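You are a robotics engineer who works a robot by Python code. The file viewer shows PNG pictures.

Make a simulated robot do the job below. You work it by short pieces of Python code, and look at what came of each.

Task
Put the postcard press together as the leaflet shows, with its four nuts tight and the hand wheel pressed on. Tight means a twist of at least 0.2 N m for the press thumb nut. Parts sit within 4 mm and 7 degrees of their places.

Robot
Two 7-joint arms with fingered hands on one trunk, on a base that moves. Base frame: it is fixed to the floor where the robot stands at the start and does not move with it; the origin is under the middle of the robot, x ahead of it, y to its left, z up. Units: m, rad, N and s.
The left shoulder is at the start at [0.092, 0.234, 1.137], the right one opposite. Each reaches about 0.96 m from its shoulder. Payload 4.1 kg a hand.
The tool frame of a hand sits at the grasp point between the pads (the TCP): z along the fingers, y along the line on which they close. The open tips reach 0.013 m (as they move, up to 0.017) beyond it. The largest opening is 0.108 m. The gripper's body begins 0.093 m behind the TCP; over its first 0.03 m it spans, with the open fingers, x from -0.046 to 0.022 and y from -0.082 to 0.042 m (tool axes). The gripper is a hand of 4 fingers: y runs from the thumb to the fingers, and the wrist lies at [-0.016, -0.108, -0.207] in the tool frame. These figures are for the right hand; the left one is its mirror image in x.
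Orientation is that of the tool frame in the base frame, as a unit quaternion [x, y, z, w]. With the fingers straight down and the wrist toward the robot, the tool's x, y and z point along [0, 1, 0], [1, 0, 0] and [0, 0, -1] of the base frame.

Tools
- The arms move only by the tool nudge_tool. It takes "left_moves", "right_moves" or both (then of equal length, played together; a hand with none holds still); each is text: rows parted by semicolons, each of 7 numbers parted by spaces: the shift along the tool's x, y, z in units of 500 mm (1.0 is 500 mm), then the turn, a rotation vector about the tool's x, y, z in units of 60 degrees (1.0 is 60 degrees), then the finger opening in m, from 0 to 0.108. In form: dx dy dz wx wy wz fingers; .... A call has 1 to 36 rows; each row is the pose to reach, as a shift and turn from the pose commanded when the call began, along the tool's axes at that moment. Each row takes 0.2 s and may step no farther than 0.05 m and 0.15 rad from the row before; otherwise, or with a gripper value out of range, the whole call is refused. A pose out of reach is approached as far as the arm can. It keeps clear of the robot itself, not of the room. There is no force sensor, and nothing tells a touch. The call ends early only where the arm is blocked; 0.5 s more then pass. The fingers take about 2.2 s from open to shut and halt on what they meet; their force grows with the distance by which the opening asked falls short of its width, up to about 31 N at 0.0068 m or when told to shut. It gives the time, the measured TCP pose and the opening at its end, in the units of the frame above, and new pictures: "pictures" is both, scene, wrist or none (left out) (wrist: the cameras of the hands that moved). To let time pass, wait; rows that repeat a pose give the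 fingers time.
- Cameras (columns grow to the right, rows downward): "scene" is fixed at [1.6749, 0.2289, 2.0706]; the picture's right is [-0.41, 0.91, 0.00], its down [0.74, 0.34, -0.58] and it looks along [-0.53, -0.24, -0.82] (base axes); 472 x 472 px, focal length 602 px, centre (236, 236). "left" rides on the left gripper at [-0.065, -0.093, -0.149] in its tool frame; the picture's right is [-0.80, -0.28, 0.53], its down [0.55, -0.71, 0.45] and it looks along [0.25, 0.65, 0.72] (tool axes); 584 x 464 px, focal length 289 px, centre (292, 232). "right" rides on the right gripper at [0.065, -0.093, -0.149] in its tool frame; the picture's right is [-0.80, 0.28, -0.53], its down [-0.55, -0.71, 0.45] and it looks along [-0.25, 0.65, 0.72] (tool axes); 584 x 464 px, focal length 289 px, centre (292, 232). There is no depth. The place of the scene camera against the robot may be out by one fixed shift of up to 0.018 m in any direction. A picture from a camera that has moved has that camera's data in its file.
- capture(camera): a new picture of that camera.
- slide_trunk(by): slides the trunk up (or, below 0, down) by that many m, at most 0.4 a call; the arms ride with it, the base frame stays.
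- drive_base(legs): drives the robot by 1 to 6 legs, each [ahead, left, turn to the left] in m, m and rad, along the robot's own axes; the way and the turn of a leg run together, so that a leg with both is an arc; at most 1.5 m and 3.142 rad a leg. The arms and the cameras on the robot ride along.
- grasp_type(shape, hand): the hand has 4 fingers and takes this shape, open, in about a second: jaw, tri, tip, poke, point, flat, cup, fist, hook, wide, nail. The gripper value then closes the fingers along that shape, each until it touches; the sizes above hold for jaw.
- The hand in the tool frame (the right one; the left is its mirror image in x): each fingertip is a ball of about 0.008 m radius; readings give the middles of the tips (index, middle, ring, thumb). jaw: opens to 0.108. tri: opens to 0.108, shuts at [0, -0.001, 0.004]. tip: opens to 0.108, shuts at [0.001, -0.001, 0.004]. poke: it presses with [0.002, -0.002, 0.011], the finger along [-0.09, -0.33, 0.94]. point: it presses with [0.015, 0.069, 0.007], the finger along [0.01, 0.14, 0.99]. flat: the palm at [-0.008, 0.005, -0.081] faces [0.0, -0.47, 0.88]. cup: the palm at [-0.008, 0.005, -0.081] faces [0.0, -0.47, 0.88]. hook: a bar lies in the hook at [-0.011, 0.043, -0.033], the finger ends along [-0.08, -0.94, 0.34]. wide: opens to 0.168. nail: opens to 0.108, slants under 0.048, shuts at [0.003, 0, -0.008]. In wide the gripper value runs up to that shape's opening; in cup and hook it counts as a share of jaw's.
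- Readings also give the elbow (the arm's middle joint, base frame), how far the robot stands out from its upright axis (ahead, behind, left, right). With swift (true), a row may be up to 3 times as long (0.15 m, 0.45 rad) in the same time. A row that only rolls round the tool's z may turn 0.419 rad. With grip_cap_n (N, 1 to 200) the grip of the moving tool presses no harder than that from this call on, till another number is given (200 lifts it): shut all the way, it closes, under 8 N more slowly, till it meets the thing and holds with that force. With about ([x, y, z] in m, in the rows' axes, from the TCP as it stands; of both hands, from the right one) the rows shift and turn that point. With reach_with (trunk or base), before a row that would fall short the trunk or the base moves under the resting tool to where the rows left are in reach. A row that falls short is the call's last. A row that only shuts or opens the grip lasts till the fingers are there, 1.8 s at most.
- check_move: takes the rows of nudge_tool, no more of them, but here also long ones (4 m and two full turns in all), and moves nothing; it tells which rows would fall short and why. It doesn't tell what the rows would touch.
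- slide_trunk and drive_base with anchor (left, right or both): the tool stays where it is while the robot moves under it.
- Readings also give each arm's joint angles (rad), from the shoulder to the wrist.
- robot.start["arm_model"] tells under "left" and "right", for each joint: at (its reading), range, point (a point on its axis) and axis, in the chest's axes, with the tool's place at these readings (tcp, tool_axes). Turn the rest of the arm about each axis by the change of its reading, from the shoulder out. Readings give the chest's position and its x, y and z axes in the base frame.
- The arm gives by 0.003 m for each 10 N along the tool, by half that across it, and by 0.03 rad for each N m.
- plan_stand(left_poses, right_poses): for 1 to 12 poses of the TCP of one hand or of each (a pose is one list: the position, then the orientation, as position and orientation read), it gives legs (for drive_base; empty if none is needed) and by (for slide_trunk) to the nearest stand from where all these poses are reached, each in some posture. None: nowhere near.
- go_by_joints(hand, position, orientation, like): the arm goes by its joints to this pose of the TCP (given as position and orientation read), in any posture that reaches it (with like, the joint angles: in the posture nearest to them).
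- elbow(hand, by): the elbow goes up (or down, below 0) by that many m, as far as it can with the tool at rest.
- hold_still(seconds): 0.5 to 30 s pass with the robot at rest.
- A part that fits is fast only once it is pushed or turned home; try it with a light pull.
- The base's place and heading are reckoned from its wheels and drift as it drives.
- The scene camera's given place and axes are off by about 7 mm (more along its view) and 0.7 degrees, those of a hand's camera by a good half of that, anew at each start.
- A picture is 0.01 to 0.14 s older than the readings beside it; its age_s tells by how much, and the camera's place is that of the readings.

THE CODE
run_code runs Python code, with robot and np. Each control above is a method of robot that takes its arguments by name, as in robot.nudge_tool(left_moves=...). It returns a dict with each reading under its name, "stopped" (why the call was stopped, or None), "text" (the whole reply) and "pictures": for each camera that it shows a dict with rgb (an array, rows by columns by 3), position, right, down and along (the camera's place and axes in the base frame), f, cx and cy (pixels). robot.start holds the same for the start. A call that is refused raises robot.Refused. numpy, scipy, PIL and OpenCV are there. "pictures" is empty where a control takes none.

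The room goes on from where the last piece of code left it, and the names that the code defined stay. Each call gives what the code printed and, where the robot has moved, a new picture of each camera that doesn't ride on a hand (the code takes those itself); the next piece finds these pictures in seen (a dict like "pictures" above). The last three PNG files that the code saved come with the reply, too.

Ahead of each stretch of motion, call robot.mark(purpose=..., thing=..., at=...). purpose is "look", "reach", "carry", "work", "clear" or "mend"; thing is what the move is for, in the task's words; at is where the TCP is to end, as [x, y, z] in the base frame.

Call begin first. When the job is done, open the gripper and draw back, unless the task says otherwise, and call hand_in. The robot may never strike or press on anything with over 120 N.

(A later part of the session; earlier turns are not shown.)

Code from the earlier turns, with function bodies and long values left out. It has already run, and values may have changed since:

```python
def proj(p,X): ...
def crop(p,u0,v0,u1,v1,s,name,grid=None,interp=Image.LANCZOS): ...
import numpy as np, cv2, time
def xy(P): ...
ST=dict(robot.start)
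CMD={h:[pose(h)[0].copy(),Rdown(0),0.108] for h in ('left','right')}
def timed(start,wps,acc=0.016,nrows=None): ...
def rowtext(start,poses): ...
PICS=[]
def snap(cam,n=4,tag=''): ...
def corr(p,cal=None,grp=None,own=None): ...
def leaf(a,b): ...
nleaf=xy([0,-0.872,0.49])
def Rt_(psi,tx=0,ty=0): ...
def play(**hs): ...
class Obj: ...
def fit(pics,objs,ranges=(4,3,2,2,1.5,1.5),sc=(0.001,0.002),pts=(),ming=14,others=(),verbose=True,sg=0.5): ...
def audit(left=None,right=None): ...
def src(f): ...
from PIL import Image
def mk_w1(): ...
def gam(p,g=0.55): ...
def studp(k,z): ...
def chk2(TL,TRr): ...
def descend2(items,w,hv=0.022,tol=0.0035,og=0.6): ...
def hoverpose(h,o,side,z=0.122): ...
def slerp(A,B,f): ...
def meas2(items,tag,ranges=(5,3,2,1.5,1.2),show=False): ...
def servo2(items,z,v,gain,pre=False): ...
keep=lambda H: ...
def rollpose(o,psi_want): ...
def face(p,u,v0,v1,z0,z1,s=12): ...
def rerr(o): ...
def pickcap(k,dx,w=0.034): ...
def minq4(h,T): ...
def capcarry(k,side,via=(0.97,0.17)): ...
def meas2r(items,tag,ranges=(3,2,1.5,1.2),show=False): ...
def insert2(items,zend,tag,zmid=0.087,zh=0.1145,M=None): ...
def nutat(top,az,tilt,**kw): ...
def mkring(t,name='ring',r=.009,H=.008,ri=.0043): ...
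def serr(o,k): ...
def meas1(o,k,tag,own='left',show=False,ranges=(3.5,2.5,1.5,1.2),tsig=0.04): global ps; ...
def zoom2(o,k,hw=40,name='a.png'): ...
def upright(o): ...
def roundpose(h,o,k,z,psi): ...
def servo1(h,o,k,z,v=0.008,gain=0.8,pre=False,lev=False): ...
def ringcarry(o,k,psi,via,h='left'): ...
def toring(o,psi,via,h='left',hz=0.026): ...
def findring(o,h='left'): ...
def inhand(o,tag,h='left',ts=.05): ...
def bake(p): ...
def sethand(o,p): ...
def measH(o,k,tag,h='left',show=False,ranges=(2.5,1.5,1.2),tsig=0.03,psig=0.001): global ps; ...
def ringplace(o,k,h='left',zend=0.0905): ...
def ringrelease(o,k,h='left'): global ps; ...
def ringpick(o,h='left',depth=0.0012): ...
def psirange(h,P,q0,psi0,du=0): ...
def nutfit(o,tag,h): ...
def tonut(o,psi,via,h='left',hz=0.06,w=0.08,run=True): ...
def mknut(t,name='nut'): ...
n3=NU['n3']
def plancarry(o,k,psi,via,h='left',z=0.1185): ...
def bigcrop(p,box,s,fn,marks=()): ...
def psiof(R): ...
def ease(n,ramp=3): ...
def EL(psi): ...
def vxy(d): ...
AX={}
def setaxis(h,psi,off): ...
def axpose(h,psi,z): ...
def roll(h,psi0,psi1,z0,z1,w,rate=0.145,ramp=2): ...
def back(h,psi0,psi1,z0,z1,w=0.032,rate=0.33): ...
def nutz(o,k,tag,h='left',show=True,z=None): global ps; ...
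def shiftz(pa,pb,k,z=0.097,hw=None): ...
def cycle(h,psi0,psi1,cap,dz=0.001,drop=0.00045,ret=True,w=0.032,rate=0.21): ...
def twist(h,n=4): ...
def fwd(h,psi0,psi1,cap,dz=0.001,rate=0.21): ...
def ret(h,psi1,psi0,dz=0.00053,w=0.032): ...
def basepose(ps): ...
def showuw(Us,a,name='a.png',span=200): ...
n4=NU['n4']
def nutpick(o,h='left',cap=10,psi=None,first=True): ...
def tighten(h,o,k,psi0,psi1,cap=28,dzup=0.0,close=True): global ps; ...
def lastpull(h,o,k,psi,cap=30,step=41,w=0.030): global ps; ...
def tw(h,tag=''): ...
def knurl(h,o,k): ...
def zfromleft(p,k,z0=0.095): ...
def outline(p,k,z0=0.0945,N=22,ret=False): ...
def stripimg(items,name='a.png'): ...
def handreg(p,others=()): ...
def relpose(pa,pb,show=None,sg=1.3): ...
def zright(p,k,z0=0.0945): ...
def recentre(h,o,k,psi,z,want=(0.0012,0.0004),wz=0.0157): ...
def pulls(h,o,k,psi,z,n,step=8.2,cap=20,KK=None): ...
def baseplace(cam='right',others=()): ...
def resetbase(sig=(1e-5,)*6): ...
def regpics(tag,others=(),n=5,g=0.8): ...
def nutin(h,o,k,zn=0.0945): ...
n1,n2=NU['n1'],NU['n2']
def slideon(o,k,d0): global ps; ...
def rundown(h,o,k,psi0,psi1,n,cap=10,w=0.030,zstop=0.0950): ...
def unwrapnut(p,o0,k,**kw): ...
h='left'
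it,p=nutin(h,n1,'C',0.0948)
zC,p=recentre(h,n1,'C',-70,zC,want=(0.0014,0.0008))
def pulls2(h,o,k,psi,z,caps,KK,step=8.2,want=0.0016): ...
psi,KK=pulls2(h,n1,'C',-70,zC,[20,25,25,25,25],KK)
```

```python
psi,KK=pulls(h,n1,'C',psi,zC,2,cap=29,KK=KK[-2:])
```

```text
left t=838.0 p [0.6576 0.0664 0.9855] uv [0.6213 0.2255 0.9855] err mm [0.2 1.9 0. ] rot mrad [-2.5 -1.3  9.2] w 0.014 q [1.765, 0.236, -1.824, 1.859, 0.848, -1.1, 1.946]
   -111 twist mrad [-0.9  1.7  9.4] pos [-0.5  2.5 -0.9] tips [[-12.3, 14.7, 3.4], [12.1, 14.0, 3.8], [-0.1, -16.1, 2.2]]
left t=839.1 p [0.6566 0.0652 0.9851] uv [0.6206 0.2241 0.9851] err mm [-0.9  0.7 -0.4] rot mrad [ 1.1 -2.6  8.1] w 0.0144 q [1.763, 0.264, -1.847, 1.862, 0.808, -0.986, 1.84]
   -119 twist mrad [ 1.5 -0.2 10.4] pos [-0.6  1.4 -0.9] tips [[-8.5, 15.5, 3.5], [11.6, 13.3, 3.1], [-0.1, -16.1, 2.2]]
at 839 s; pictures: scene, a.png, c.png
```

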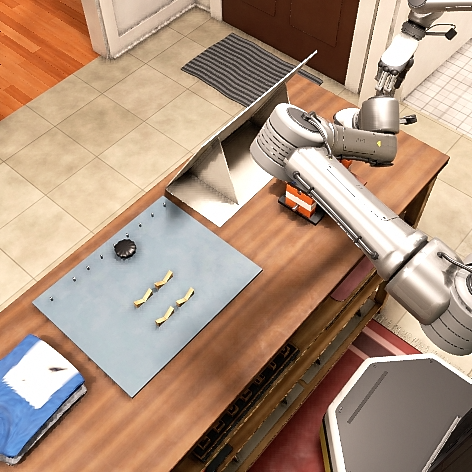

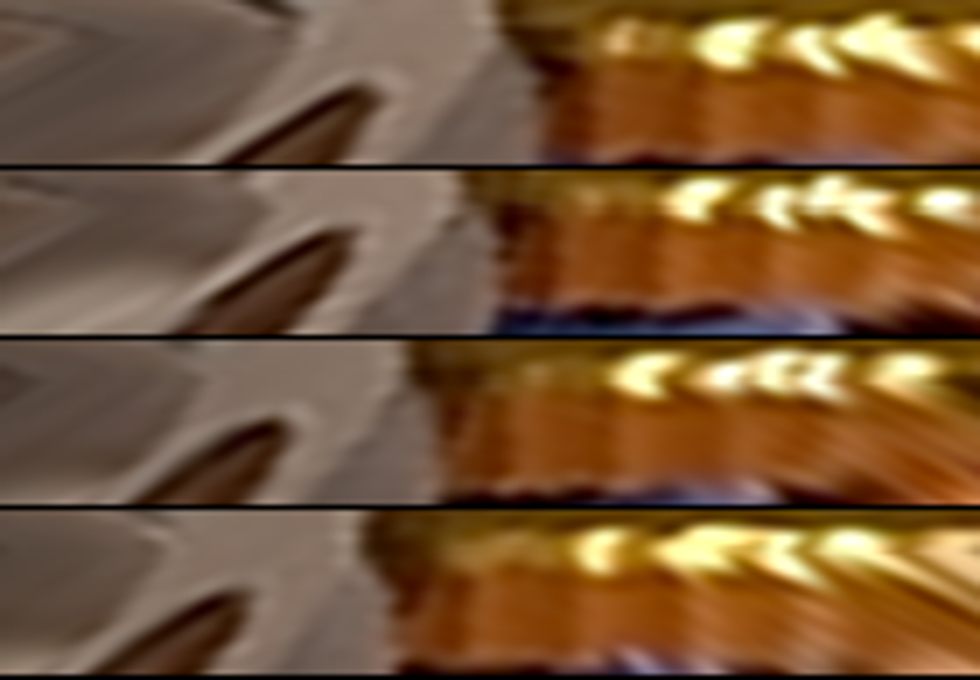

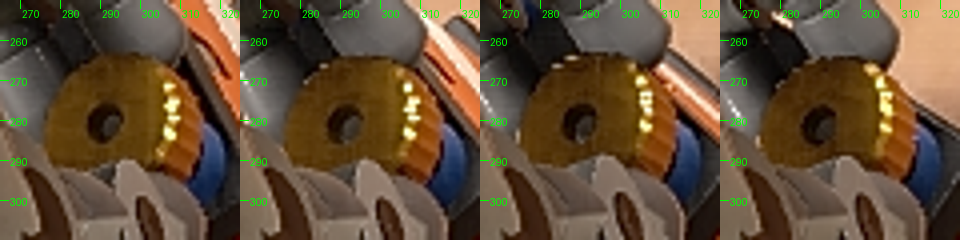

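```python
psi,KK=pulls(h,n1,'C',psi,zC,3,cap=29,KK=KK[-1:])
play(left=[axpose(h,psi,zC)+(0.034,)]);tw(h,'open');Ko=knurl(h,n1,'C');print(relpose(KK[-1][2],Ko[2]))
```

```text
left t=840.2 p [0.6566 0.065  0.9851] uv [0.6206 0.2239 0.9851] err mm [-1.   0.7 -0.4] rot mrad [0.9 1.8 7. ] w 0.0152 q [1.751, 0.295, -1.857, 1.862, 0.771, -0.878, 1.721]
   -127 twist mrad [2.8 3.8 6.1] pos [-0.9  2.3 -0.6] tips [[-8.5, 15.5, 3.5], [11.6, 13.3, 3.1], [-0.1, -16.1, 2.2]]
left t=841.4 p [0.657  0.065  0.9851] uv [0.621  0.224  0.9851] err mm [-0.8  0.8 -0.4] rot mrad [1.  1.7 7.9] w 0.0151 q [1.749, 0.321, -1.869, 1.857, 0.761, -0.764, 1.595]
   -136 twist mrad [0.1 4.9 8. ] pos [-1.7  0.8 -0.9] tips [[-9.2, 15.5, 4.4], [10.7, 14.0, 3.9], [-0.1, -16.1, 2.2]]
left t=842.5 p [0.656  0.0648 0.9844] uv [0.6201 0.2236 0.9844] err mm [-1.9  0.7 -1.1] rot mrad [ 2.8  0.5 10. ] w 0.0146 q [1.775, 0.339, -1.902, 1.841, 0.78, -0.625, 1.478]
   -144 twist mrad [ 4.2  2.5 10.2] pos [-0.4  0.5  0.6] tips [[-8.6, 14.9, 3.9], [9.5, 13.8, 3.8], [-0.1, -16.1, 2.2]]
left t=844.2 p [0.6563 0.0632 0.9853] uv [0.6208 0.2221 0.9853] err mm [-1.6 -0.9 -0.2] rot mrad [3.9 2.2 0. ] w 0.0363 q [1.777, 0.342, -1.904, 1.841, 0.782, -0.618, 1.47]
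   open twist mrad [3.1 1.9 2.4] pos [0.9 0.4 0.7] tips [[-9.9, 25.1, 4.1], [9.7, 25.0, 4.4], [1.3, -25.7, 3.7]]
('shift uv', array([ 0.7 , -0.62,  0.8 ]), 'turn mrad', array([-1.86,  0.05, -8.64]), 26532, 0.58)
at 844 s; pictures: scene, a.png, c.png
```

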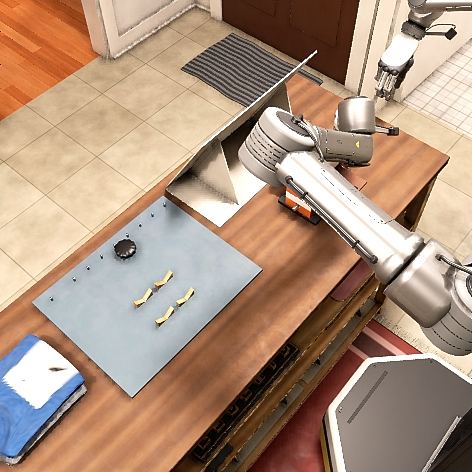

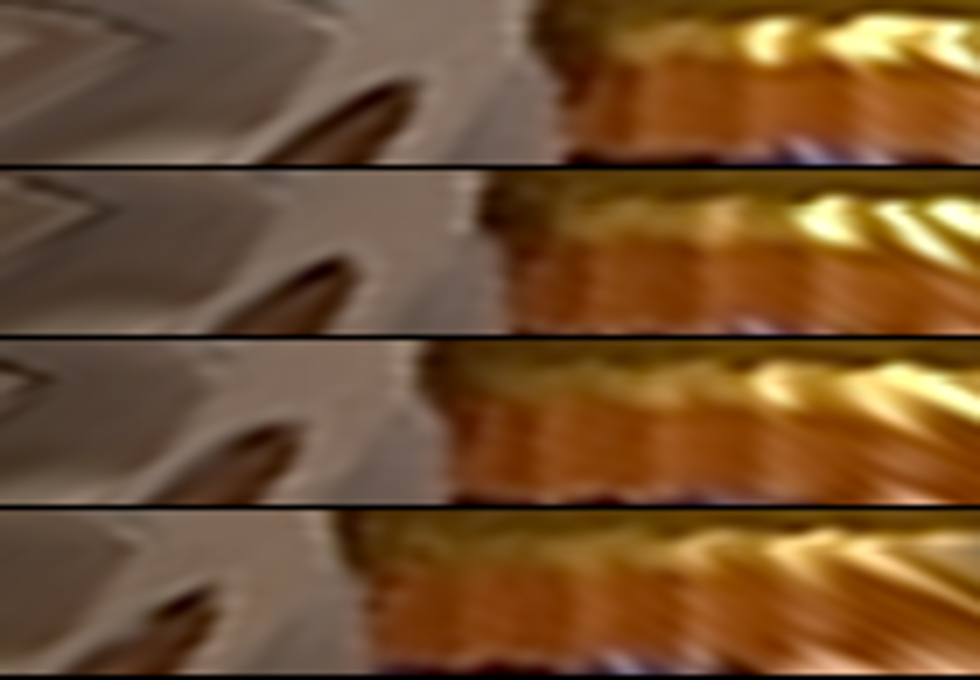

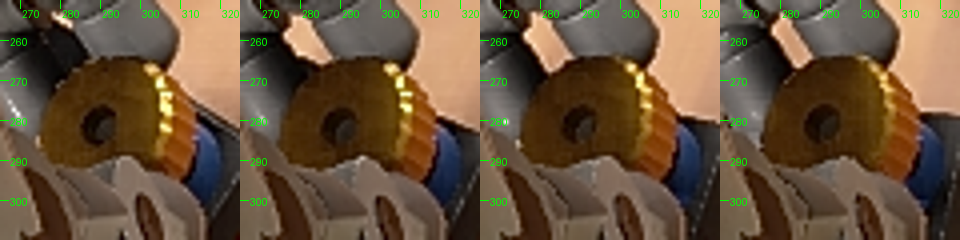

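```python
def hop(h,o,k0,k1,psi1,z):
    p0=CMD[h][0].copy();AX[h]['P']=AX[h]['P']+(studp(k1,0)-studp(k0,0));AX[h]['off']=np.array([0.0014,0.0008,0]);p1,R1=axpose(h,psi1,z)
    lw=[dict(p=p0+[0,0,0.026],v=0.012,r=0.007),dict(p=p1+[0,0,0.026],R=R1,r=0.007,v=0.035),dict(p=p1,v=0.008)]
    T=timed([p0,CMD[h][1],0.034],lw);print(len(T),minq4(h,T));audit(left=T)
    T2=T+roll(h,psi1,psi1-80,z,z,0.034);r=robot.check_move(left_moves=rowtext(CMD[h],T2[-36:]));assert 'short' not in r['text'],r['text']
    robot.mark(purpose='reach',thing='thumb nut',at=p1.tolist())
    play(left=T);tw(h,'open');z,p=recentre(h,o,k1,psi1,z,want=(0.0014,0.0008));crop(p,255,240,335,320,9,'c.png',grid=10,interp=Image.BICUBIC);return z,p
resetbase();zA,p=hop('left',n3,'C','A',-72,zC);print(zA-zC)
```

```text
15 1.8387578498704904
left ik err 0.0001 margin 0.38 end q [ 1.68  0.44 -1.79  2.12  0.98 -1.54  2.44] leaflet gap 0.133
right ik err 0.0000 margin 0.52 end q [ 0.74  1.32 -0.77  1.42  2.1  -1.33 -1.36] leaflet gap 0.191
arm gap 0.170
left t=847.6 p [0.8086 0.0274 0.9854] uv [0.7772 0.2247 0.9854] err mm [ 0.5 -1.  -0.1] rot mrad [ 4.   0.1 -0.5] w 0.0356 q [1.749, 0.438, -1.855, 2.129, 1.005, -1.464, 2.487]
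   open twist mrad [ 1.9  1.4 -0.2] pos [ 0.7 -1.7 -1. ] tips [[-9.9, 25.1, 4.1], [9.7, 25.0, 4.4], [1.6, -24.8, 3.2]]
   nut in tool [-0.4 -1.8 14.3] (98, np.float64(0.7040816326530612)) rel stud [-0.5  0.7 94.8]
0.0010811042248488612
at 848 s; pictures: scene, c.png
```

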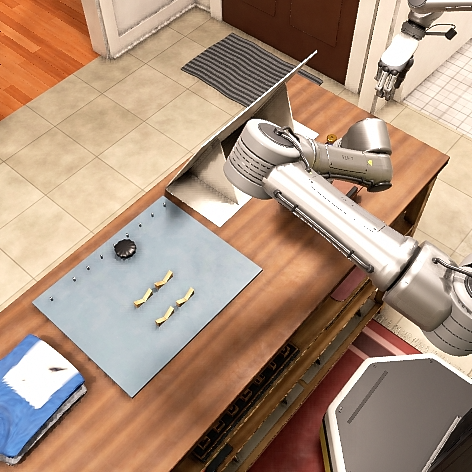

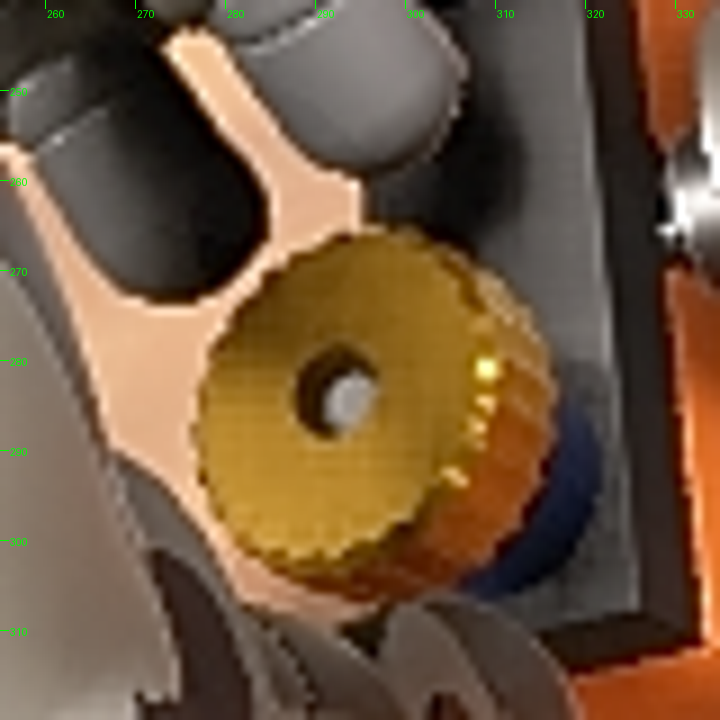

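```python
def pulls3(h,o,k,psi,z,caps,KK,step=8.2):
    for cap in caps:
        play(**{h:roll(h,psi,psi-step,z,z,0.0,rate=0.05,ramp=1)},grip_cap_n=cap);psi-=step;tw(h,'%.0f cap %d'%(psi,cap));KK.append(knurl(h,o,k))
        tp=np.array(ST[h+'_fingertips']);a=tp[1,1]-tp[0,1]
        if abs(a)>0.0065: print('grip is running off');break
        if abs(a)>0.003: AX[h]['off'][0]-=0.3*a
    K6=KK[-6:];showuw([K[0] for K in K6],K6[len(K6)//2][1],span=140);ims=[np.array(crop(K[2],265,250,325,310,4,'c.png',grid=10,interp=Image.BICUBIC)) for K in K6];Image.fromarray(np.hstack(ims)).save('c.png')
    return psi,KK
robot.mark(purpose='work',thing='thumb nut',at=axpose(h,-130,zA)[0].tolist())
play(left=[axpose(h,-72,zA)+(0.030,)]+[axpose(h,-72,zA)+(0.0,)]*3,grip_cap_n=20);tw(h,'closed');KK=[knurl(h,n3,'A')]
psi,KK=pulls3(h,n3,'A',-72,zA,[20,26,29,29,29],KK)
```

```text
left t=849.5 p [0.8073 0.0291 0.985 ] uv [0.7755 0.2261 0.985 ] err mm [ 0.9 -1.4 -1.6] rot mrad [ 4.1 -1.9 -2.5] w 0.0172 q [1.751, 0.433, -1.854, 2.131, 1.007, -1.468, 2.489]
   closed twist mrad [ 1.7  0.8 -1.8] pos [ 1.  -0.4 -1. ] tips [[-10.0, 14.2, 4.5], [10.2, 15.4, 4.4], [-0.5, -17.2, 3.2]]
left t=850.6 p [0.8075 0.0292 0.9855] uv [0.7757 0.2262 0.9855] err mm [ 1.  -1.4 -1.1] rot mrad [6.1 1.8 2.5] w 0.0168 q [1.754, 0.468, -1.885, 2.161, 0.922, -1.391, 2.396]
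   -80 cap 20 twist mrad [4.9 0.5 4.5] pos [ 1.5  0.6 -1.1] tips [[-10.0, 15.0, 4.3], [10.2, 15.4, 4.4], [-0.5, -17.2, 3.2]]
left t=851.7 p [0.8063 0.0307 0.9863] uv [0.7742 0.2274 0.9863] err mm [-0.2  0.1 -0.3] rot mrad [-2.2 -1.8  7.2] w 0.0154 q [1.747, 0.499, -1.908, 2.182, 0.829, -1.326, 2.3]
   -88 cap 26 twist mrad [-3.1  0.2  7.9] pos [ 0.1  0.7 -1.1] tips [[-10.0, 15.0, 4.3], [10.7, 14.3, 4.5], [0.4, -16.0, 2.5]]
left t=852.8 p [0.8068 0.0302 0.9864] uv [0.7748 0.227  0.9864] err mm [ 0.2 -0.3 -0.2] rot mrad [ 3.9 -0.7 11.1] w 0.0146 q [1.751, 0.541, -1.932, 2.196, 0.757, -1.229, 2.194]
   -97 cap 29 twist mrad [ 2.6  1.8 12. ] pos [ 0.7  0.7 -0.7] tips [[-8.5, 15.5, 3.7], [8.8, 14.7, 3.3], [0.4, -16.0, 2.5]]
left t=853.9 p [0.8078 0.0288 0.9852] uv [0.7761 0.2259 0.9852] err mm [ 1.1 -1.7 -1.4] rot mrad [ 4.4  0.9 11.1] w 0.0146 q [1.738, 0.579, -1.948, 2.199, 0.682, -1.133, 2.08]
   -105 cap 29 twist mrad [ 2.5  5.7 10.2] pos [ 0.4  0.5 -1.2] tips [[-10.1, 14.1, 3.7], [8.8, 14.7, 3.3], [-0.8, -16.2, 2.1]]
left t=855.0 p [0.8052 0.0305 0.9859] uv [0.7732 0.2269 0.9859] err mm [-1.7  0.1 -0.7] rot mrad [-5.7  1.9  4.3] w 0.0147 q [1.733, 0.606, -1.974, 2.194, 0.607, -1.028, 1.977]
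   -113 cap 29 twist mrad [-6.3  3.6  5.9] pos [-2.4  0.5 -1.4] tips [[-7.9, 11.7, 2.9], [7.6, 16.5, 3.8], [-0.8, -16.2, 2.1]]
at 855 s; pictures: scene, a.png, c.png
```

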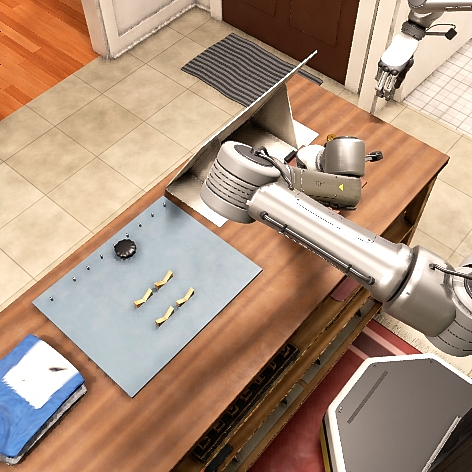

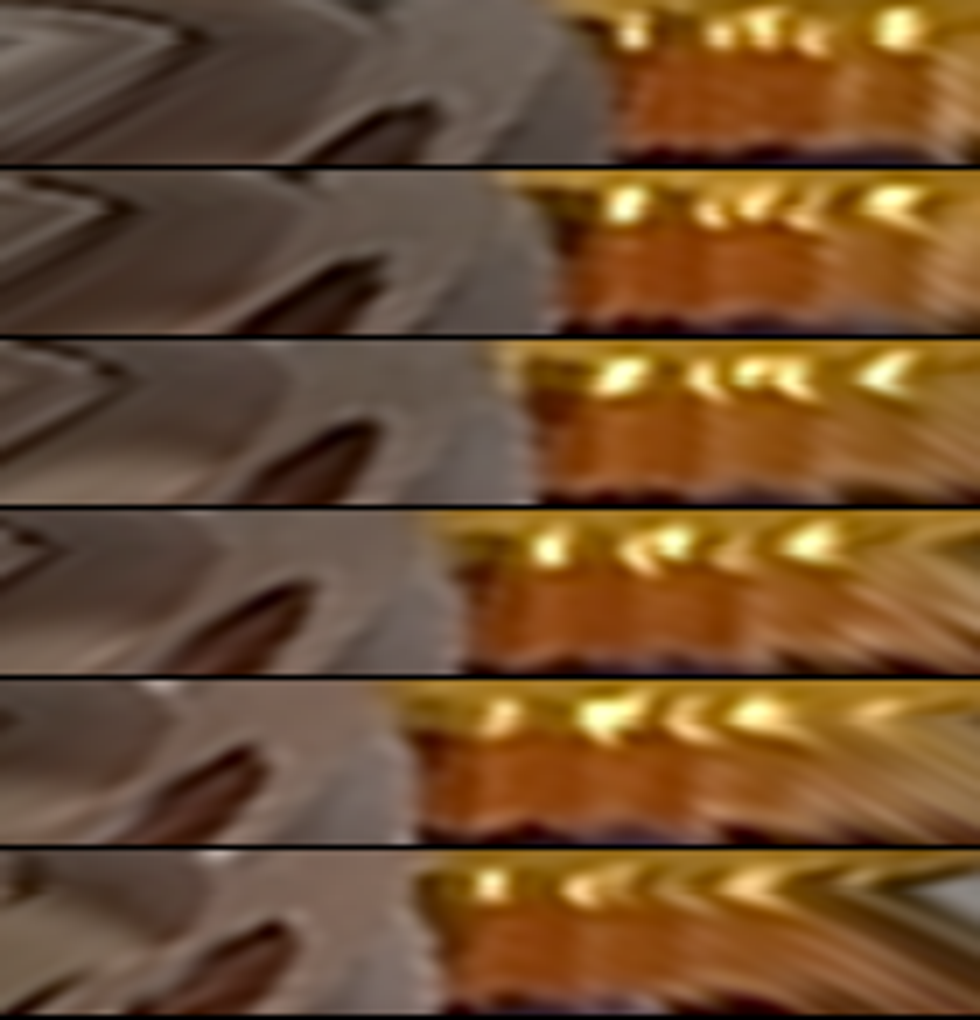

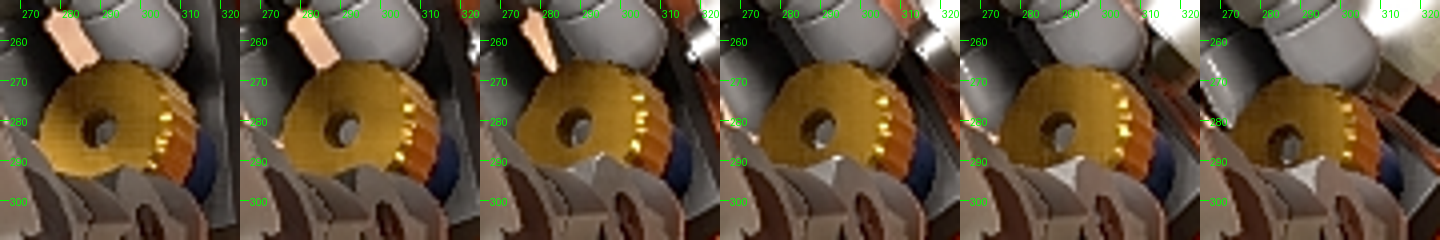

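```python
play(left=[axpose(h,psi,zA)+(0.034,)]);tw(h,'open')
AX[h]['P']=AX[h]['P']-Rt_(psi)@(AX[h]['off']-np.array([0.0014,0.0008,0]))*0
zB,p=hop('left',n4,'A','B',-80,zA);print(zB-zA)
```

```text
left t=855.7 p [0.8064 0.0302 0.9856] uv [0.7744 0.2269 0.9856] err mm [-1.6  0.7 -1. ] rot mrad [2.5 1.3 1.7] w 0.0198 q [1.735, 0.613, -1.972, 2.192, 0.614, -1.014, 1.967]
   open twist mrad [2.6 2.7 1.6] pos [-1.5  0.4 -0.7] tips [[-8.4, 15.1, 4.0], [7.8, 18.3, 5.2], [0.9, -19.8, 3.1]]
10 1.9969878652386275
left ik err 0.0000 margin 0.31 end q [ 1.61  0.49 -1.75  2.    0.88 -1.43  2.17] leaflet gap 0.094
right ik err 0.0000 margin 0.52 end q [ 0.8   1.34 -0.87  1.41  2.15 -1.29 -1.38] leaflet gap 0.191
arm gap 0.299
left t=858.4 p [ 0.7933 -0.0208  0.9873] uv [0.7742 0.1743 0.9873] err mm [-1.  -0.8  0.7] rot mrad [-0.2 -6.  -3. ] w 0.0332 q [1.772, 0.469, -1.913, 2.016, 0.948, -1.281, 2.286]
   open twist mrad [-0.7 -2.9 -0.5] pos [ 0.8 -0.   0.1] tips [[-9.1, 25.0, 3.5], [10.1, 23.2, 5.1], [2.0, -25.3, 3.2]]
   nut in tool [-0.5 -3.6 10.9] (97, np.float64(0.6907216494845361)) rel stud [-0.6  3.6 94.8]
0.0038768614042193894
at 858 s; pictures: scene, c.png
```

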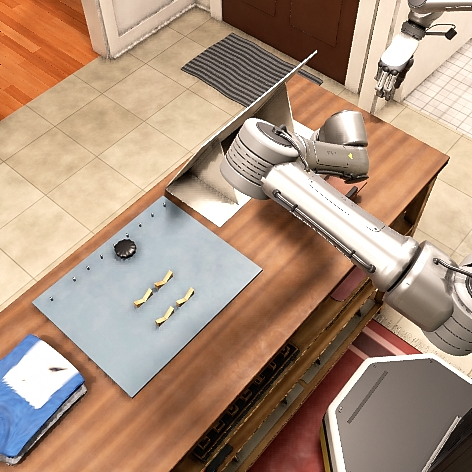

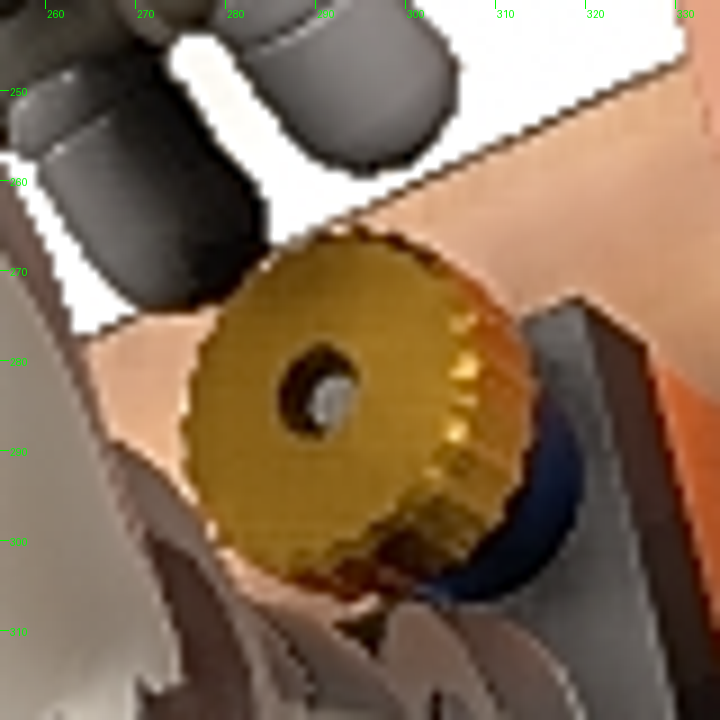

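```python
setaxis(h,-80,(0.0014,-0.0001));AX[h]['off']=np.array([0.0010,0.0007,0]);zB=CMD[h][0][2]-0.0005
robot.mark(purpose='work',thing='thumb nut',at=axpose(h,-120,zB)[0].tolist())
play(left=[axpose(h,-80,zB)+(0.030,)]+[axpose(h,-80,zB)+(0.0,)]*3,grip_cap_n=20);tw(h,'closed');KK=[knurl(h,n4,'B')]
psi,KK=pulls3(h,n4,'B',-80,zB,[20,26,29,29],KK)
```

```text
left t=860.7 p [ 0.7942 -0.0197  0.9852] uv [0.7748 0.1755 0.9852] err mm [-0.6 -0.5 -0.9] rot mrad [-2.2 -5.9 -3. ] w 0.0178 q [1.77, 0.469, -1.915, 2.019, 0.942, -1.285, 2.29]
   closed twist mrad [-1.6 -3.3 -0.4] pos [ 0.8  0.3 -1.4] tips [[-9.8, 14.9, 4.2], [10.1, 16.4, 3.6], [-0.1, -15.9, 1.1]]
left t=861.8 p [ 0.7939 -0.0196  0.985 ] uv [0.7745 0.1756 0.985 ] err mm [-0.9 -0.3 -1.1] rot mrad [ 2.  -0.2  5.9] w 0.0171 q [1.758, 0.506, -1.929, 2.039, 0.864, -1.204, 2.194]
   -88 cap 20 twist mrad [2.6 0.8 5.9] pos [ 0.1 -0.4 -0.4] tips [[-9.8, 14.9, 4.2], [10.1, 16.4, 3.6], [-0.1, -15.9, 1.1]]
left t=862.9 p [ 0.7944 -0.02    0.9854] uv [0.7751 0.1753 0.9854] err mm [-0.5 -0.6 -0.7] rot mrad [-3.6  2.7  9.6] w 0.0158 q [1.761, 0.541, -1.955, 2.054, 0.787, -1.114, 2.103]
   -96 cap 26 twist mrad [-4.3  3.8  9.9] pos [ 1.5 -0.2 -0.2] tips [[-10.2, 14.0, 3.8], [10.7, 15.8, 3.8], [-0.1, -15.9, 1.1]]
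left t=864.0 p [ 0.7944 -0.0196  0.9854] uv [0.775  0.1757 0.9854] err mm [-0.6 -0.1 -0.7] rot mrad [2.4 1.4 9.5] w 0.0159 q [1.751, 0.578, -1.963, 2.058, 0.731, -1.014, 1.99]
   -105 cap 29 twist mrad [3.1 2.7 9.6] pos [-1.   0.7 -1.3] tips [[-9.6, 12.3, 4.4], [10.7, 15.8, 3.8], [0.4, -14.7, 2.1]]
left t=865.1 p [ 0.7948 -0.0197  0.9852] uv [0.7754 0.1757 0.9852] err mm [-1.1  0.5 -0.9] rot mrad [0. 0. 9.] w 0.0157 q [1.751, 0.606, -1.991, 2.049, 0.675, -0.895, 1.885]
   -113 cap 29 twist mrad [0.6 1.4 8.1] pos [-0.4 -0.  -0.6] tips [[-9.6, 12.3, 4.4], [11.8, 15.2, 3.4], [0.2, -16.3, 2.7]]
at 865 s; pictures: scene, a.png, c.png
```

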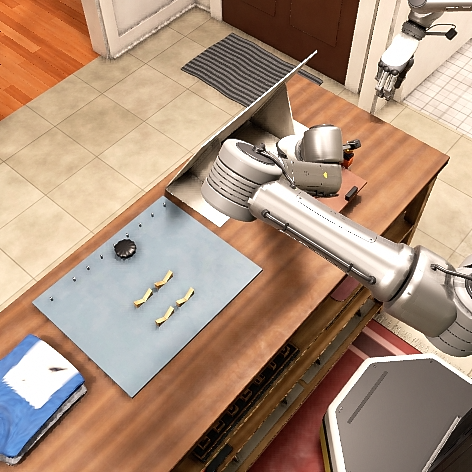

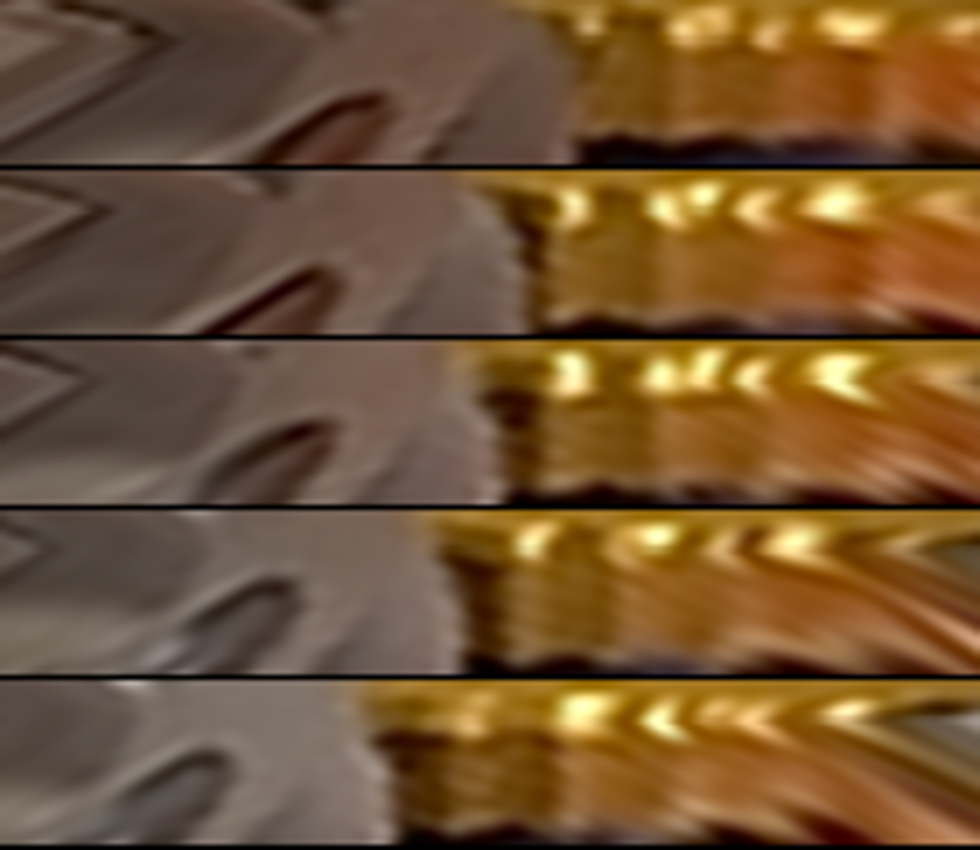

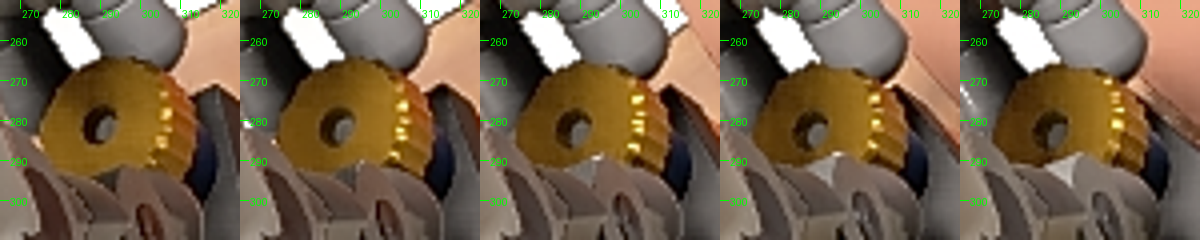

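```python
robot.mark(purpose='clear',thing='thumb nut',at=CMD[h][0].tolist())
play(left=[(CMD[h][0],CMD[h][1],0.034)]);print(relpose(KK[-1][2],gam(snap(h,6,'lBo2'),0.8)))
W0=xy([1.151,-0.042,0.88]);res=[]
for i,p in enumerate(PICS):
    if p['cam']=='scene': continue
    try: c=corr(p)
    except Exception as e: continue
    d=W0-c['position'];zc=d@c['along']
    if zc<=0: continue
    u,v=proj(c,W0)
    if 10<u<574 and 10<v<454: res.append((round(float(np.linalg.norm(d)),3),i,p['tag'],int(u),int(v),round(float(np.degrees(np.arcsin(-d[2]/np.linalg.norm(d)))))))
res.sort();print(res[:25])
print([(i,p['tag']) for i,p in enumerate(PICS[:40])])
```

```text
left t=866.5 p [ 0.7952 -0.0216  0.9858] uv [0.7762 0.1739 0.9858] err mm [-0.7 -1.4 -0.3] rot mrad [2.5 1.3 0.1] w 0.036 q [1.751, 0.609, -1.991, 2.047, 0.674, -0.888, 1.878]
('shift uv', array([ 0.52, -1.75, -0.21]), 'turn mrad', array([-1.13,  0.51, -6.72]), 33547, 0.55)
[(0.138, 245, 'lb4e', 462, 302, 74), (0.139, 246, 'b4a', 457, 299, 74), (0.14, 244, 'lb4c', 460, 308, 75), (0.152, 247, 'b4b', 461, 312, 76), (0.152, 248, 'b4b', 461, 312, 76), (0.152, 249, 'b4c', 460, 311, 76), (0.163, 243, 'lb4', 464, 312, 76), (0.169, 76, 'r2', 53, 241, 64), (0.169, 77, 'r3', 52, 241, 64), (0.176, 73, 'r1', 57, 235, 63), (0.176, 74, 'r1b', 57, 235, 63), (0.182, 143, 'lk2x', 300, 438, 57), (0.182, 145, 'lk2y', 300, 438, 57), (0.199, 309, 'ln4c', 240, 359, 48), (0.199, 310, 'ln4d', 240, 359, 48), (0.21, 105, 'ld', 398, 164, 48), (0.21, 107, 'lg', 398, 164, 48), (0.211, 226, 'b2a', 221, 278, 39), (0.212, 225, 'lb2c', 219, 278, 39), (0.219, 69, 'Rr', 75, 265, 68), (0.219, 70, 'r0', 75, 265, 68), (0.221, 227, 'b2b', 230, 280, 41), (0.221, 228, 'b2c', 230, 281, 41), (0.223, 142, 'lk2', 332, 403, 64), (0.228, 224, 'lb2b', 240, 285, 43)]
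[(0, 'R1'), (1, 'aisle'), (2, 'L2'), (3, 'start pose travel'), (4, ''), (5, 'L3'), (6, 'L4'), (7, 'R4'), (8, 'arrive'), (9, 'L5'), (10, 'R5'), (11, 'L6'), (12, 'L7'), (13, 'R6'), (14, ''), (15, 'L8'), (16, 'L9'), (17, 'La'), (18, 'Ra'), (19, 'Lb'), (20, 'Rb'), (21, 'Lc'), (22, 'Rc'), (23, 'Ld'), (24, 'Rd'), (25, 'Le'), (26, 'Re'), (27, 'Rx'), (28, 'Rx'), (29, 'Lp2'), (30, 'Lg2'), (31, 'Lf'), (32, 'Rf'), (33, 'Lg'), (34, 'Rg'), (35, 'Lh'), (36, 'Rh'), (37, 'Li'), (38, 'Ri'), (39, 'Lj')]
at 867 s; pictures: scene
```

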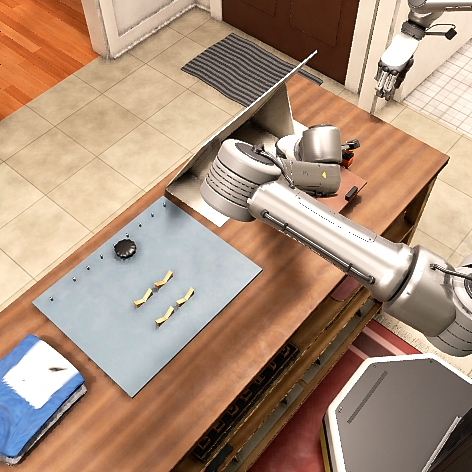

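```python
from PIL import ImageDraw
def wheelsheet(idx,name,S=360,hw=0.042):
    ims=[]
    for i in idx:
        p=PICS[i];c=corr(p);u,v=proj(c,W0);r=hw*c['f']/((W0-c['position'])@c['along']);r=int(r)
        im=Image.fromarray(gam(p,0.6)['rgb']).crop((int(u)-r,int(v)-r,int(u)+r,int(v)+r)).resize((S,S),Image.BICUBIC);ImageDraw.Draw(im).text((3,3),'%d %s'%(i,p['tag']),fill=(255,0,0));ims.append(np.array(im))
    while len(ims)%4: ims.append(ims[0]*0)
    Image.fromarray(np.vstack([np.hstack(ims[i:i+4]) for i in range(0,len(ims),4)])).save(name)
low=sorted([r for r in res if r[5]<36],key=lambda r:r[0]);print(low[:30])
wheelsheet([245,247,243,76,73,105,69,142,226,224]+[r[1] for r in low[:12:6]],'a.png')
```

```text
[(0.235, 200, 'lb3c', 243, 200, 35), (0.235, 201, 'lb3d', 242, 199, 35), (0.284, 260, 'ln3c', 160, 300, 31), (0.284, 261, 'ln3d', 160, 300, 31), (0.301, 44, 'Rgd', 441, 389, 33), (0.318, 128, 'ltr2', 141, 317, 29), (0.318, 129, 'ltr3', 138, 320, 29), (0.325, 86, 'lb3', 234, 186, 22), (0.328, 88, 'lb4', 233, 187, 22), (0.328, 91, 'lb6', 233, 187, 22), (0.338, 93, 'lb7', 252, 192, 26), (0.354, 82, 'lb', 272, 205, 31), (0.355, 68, 'Lr', 272, 205, 31), (0.355, 71, 'l0', 272, 205, 31), (0.355, 75, 'l1', 272, 205, 31), (0.355, 84, 'lb2', 272, 205, 31), (0.36, 11, 'L6', 116, 312, 25), (0.36, 12, 'L7', 115, 312, 25), (0.38, 16, 'L9', 83, 362, 24), (0.381, 15, 'L8', 83, 362, 24), (0.409, 415, 'ln2d', 146, 205, 21), (0.41, 414, 'ln2c', 145, 206, 21), (0.423, 413, 'ln2a', 173, 222, 27), (0.442, 467, 'ln1c', 130, 205, 19), (0.443, 468, 'ln1d', 130, 205, 19), (0.452, 466, 'ln1a', 159, 226, 25), (0.568, 0, 'R1', 287, 230, 31), (0.571, 360, 'lkn360', 74, 439, 26), (0.573, 521, 'lkn521', 75, 429, 26), (0.573, 522, 'lBo2', 74, 431, 26)]
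at 867 s; pictures: a.png
```

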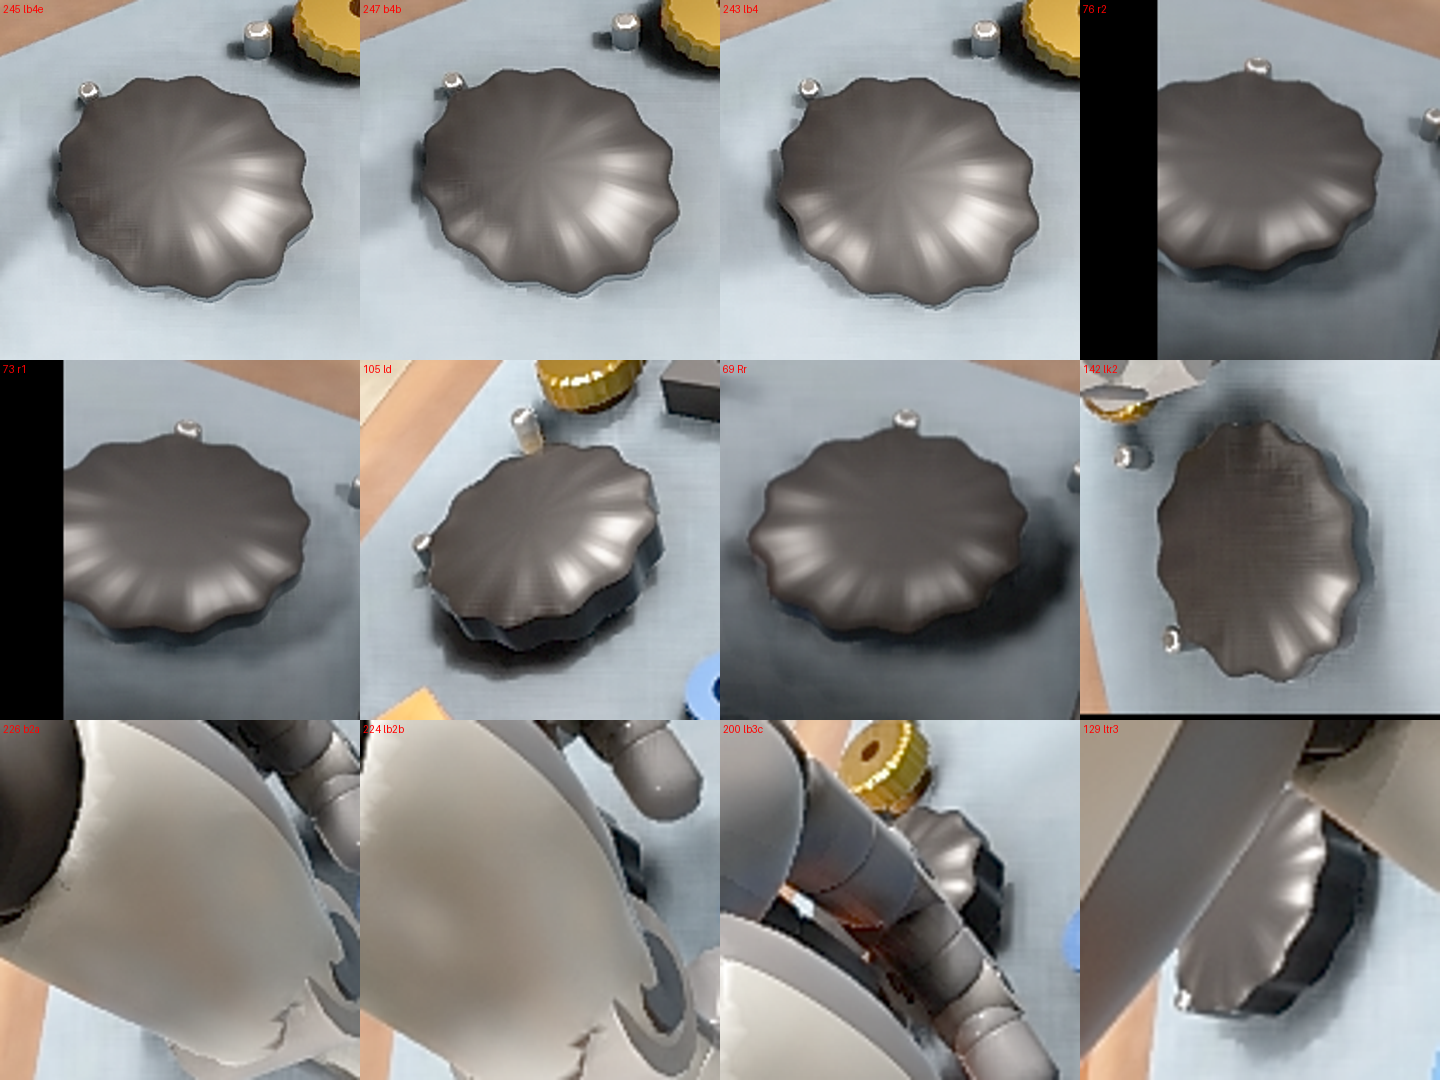

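```python
lo2=[r for r in res if r[5]<22];print(lo2[:10],lo2[-3:])
idx=[11,15,86,93,44,0]+[r[1] for r in lo2 if PICS[r[1]]['cam']=='right'][:60:12]
wheelsheet(idx,'a.png')
import os;print([f for f in os.listdir('.') if f.endswith('.png')])
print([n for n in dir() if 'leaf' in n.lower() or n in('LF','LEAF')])
```

```text
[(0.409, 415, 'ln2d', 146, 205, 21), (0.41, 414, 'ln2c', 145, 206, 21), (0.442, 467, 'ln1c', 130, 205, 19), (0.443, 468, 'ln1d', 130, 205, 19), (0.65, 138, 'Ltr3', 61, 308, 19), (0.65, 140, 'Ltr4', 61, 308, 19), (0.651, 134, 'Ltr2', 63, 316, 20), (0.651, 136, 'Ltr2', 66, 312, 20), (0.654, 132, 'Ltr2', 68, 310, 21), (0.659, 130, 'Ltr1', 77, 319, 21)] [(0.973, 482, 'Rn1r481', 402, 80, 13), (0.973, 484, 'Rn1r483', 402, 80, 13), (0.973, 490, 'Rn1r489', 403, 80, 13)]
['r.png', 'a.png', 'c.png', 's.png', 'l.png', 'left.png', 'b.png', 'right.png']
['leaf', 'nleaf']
at 867 s; pictures: a.png
```

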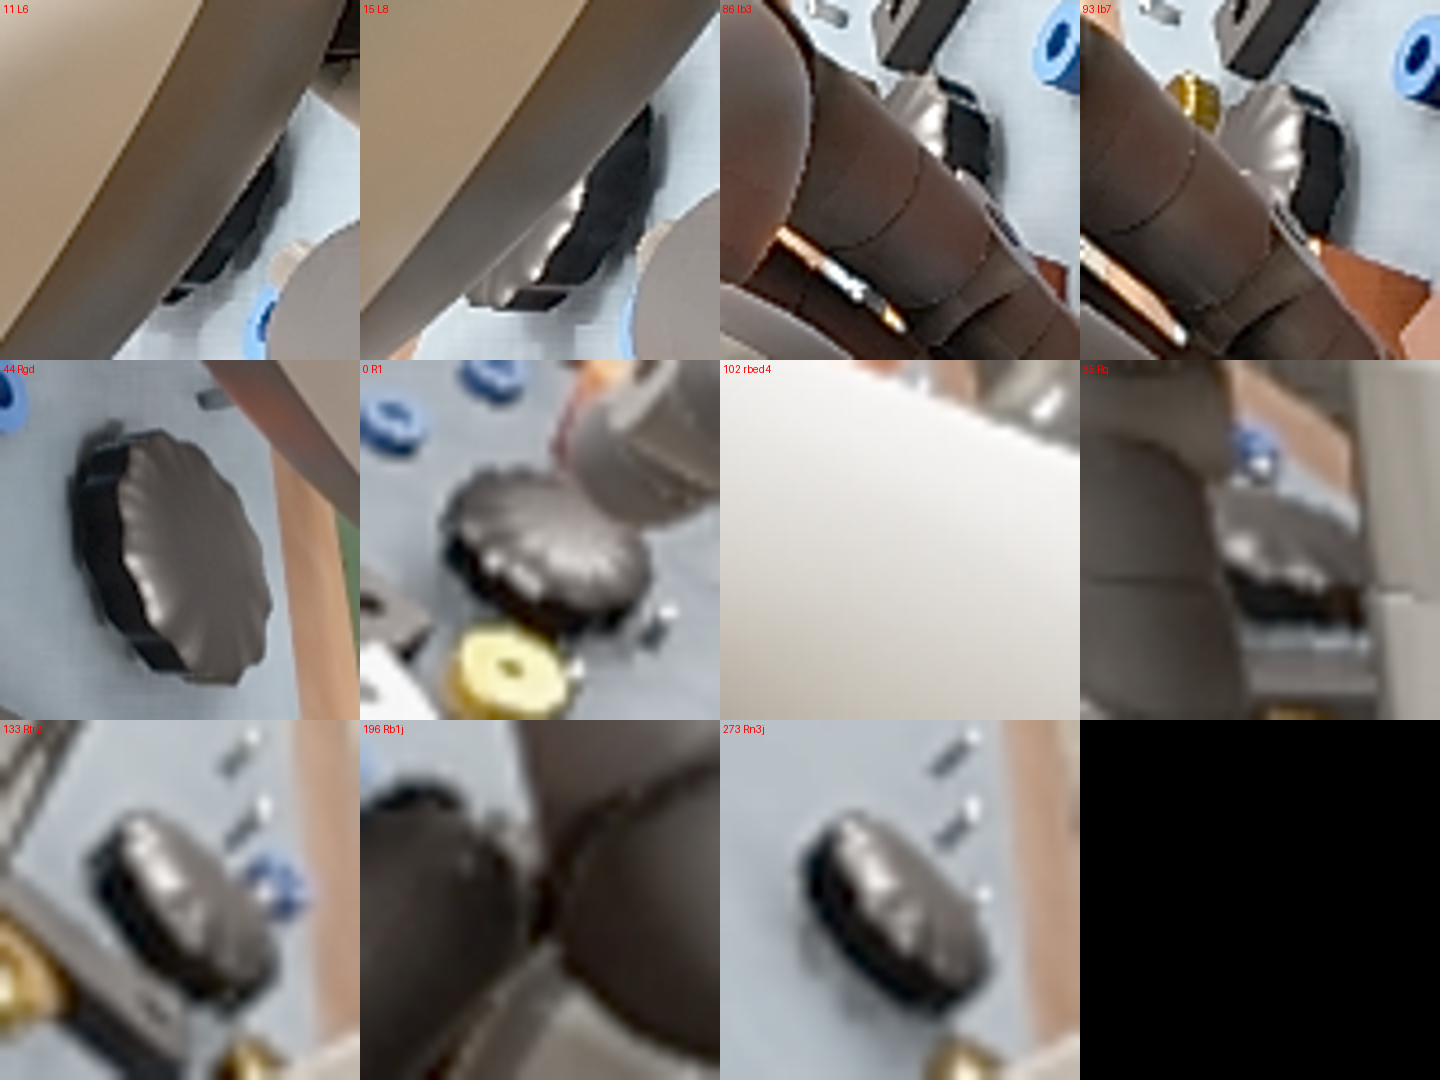

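```python
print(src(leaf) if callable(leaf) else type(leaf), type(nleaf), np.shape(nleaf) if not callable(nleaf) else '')
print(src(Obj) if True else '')
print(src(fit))
```

```text
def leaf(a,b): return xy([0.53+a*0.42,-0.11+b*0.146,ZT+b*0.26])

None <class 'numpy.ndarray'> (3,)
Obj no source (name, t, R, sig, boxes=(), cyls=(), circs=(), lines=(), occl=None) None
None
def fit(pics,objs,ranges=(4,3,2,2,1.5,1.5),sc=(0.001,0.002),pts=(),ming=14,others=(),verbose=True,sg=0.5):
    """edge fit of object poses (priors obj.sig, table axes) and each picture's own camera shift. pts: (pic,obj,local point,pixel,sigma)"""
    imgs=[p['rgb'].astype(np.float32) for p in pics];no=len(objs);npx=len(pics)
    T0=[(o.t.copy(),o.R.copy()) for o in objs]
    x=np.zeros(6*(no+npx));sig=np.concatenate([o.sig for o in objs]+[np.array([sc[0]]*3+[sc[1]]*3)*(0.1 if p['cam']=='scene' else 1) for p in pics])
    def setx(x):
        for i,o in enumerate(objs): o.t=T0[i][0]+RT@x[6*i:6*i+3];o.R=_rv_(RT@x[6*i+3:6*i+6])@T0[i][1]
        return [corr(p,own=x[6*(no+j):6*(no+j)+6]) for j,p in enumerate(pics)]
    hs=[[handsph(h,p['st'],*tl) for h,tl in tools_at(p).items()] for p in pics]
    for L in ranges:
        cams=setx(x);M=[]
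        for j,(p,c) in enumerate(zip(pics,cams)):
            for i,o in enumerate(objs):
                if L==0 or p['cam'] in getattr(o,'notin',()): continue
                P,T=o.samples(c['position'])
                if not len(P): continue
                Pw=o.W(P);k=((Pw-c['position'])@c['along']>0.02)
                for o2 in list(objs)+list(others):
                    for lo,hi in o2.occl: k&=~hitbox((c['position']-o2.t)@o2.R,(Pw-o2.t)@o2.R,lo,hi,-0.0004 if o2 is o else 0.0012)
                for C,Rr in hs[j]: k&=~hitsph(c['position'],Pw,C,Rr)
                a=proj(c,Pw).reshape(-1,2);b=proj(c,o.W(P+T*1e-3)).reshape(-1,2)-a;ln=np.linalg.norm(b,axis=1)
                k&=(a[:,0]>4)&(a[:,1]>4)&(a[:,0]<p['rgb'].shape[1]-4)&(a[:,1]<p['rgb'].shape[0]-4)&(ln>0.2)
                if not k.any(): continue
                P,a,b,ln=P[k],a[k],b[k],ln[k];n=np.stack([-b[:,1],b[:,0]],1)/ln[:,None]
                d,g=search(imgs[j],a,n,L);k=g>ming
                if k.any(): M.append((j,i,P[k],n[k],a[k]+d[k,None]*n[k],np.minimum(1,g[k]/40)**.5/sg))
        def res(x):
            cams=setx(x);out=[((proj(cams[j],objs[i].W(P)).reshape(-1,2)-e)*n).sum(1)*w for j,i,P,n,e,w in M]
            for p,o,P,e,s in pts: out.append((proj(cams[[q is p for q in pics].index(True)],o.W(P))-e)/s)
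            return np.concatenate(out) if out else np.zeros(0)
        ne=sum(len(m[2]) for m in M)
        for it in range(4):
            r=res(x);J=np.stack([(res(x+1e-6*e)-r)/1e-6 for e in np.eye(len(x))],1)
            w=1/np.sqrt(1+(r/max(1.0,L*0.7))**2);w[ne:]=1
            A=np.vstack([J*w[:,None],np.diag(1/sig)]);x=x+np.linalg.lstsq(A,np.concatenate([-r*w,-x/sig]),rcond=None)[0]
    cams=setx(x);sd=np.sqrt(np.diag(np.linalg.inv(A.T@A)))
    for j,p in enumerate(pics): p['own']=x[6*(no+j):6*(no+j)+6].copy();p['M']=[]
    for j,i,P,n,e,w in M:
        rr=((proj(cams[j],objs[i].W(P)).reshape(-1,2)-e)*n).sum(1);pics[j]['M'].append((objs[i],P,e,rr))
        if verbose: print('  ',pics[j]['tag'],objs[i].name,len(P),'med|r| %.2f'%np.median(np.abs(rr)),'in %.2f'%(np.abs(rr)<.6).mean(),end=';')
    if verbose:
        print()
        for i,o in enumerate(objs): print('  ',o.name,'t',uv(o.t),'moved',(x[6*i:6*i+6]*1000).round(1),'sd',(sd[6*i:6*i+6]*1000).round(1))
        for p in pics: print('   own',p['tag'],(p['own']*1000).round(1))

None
at 867 s; pictures: none, as the robot has not moved
```

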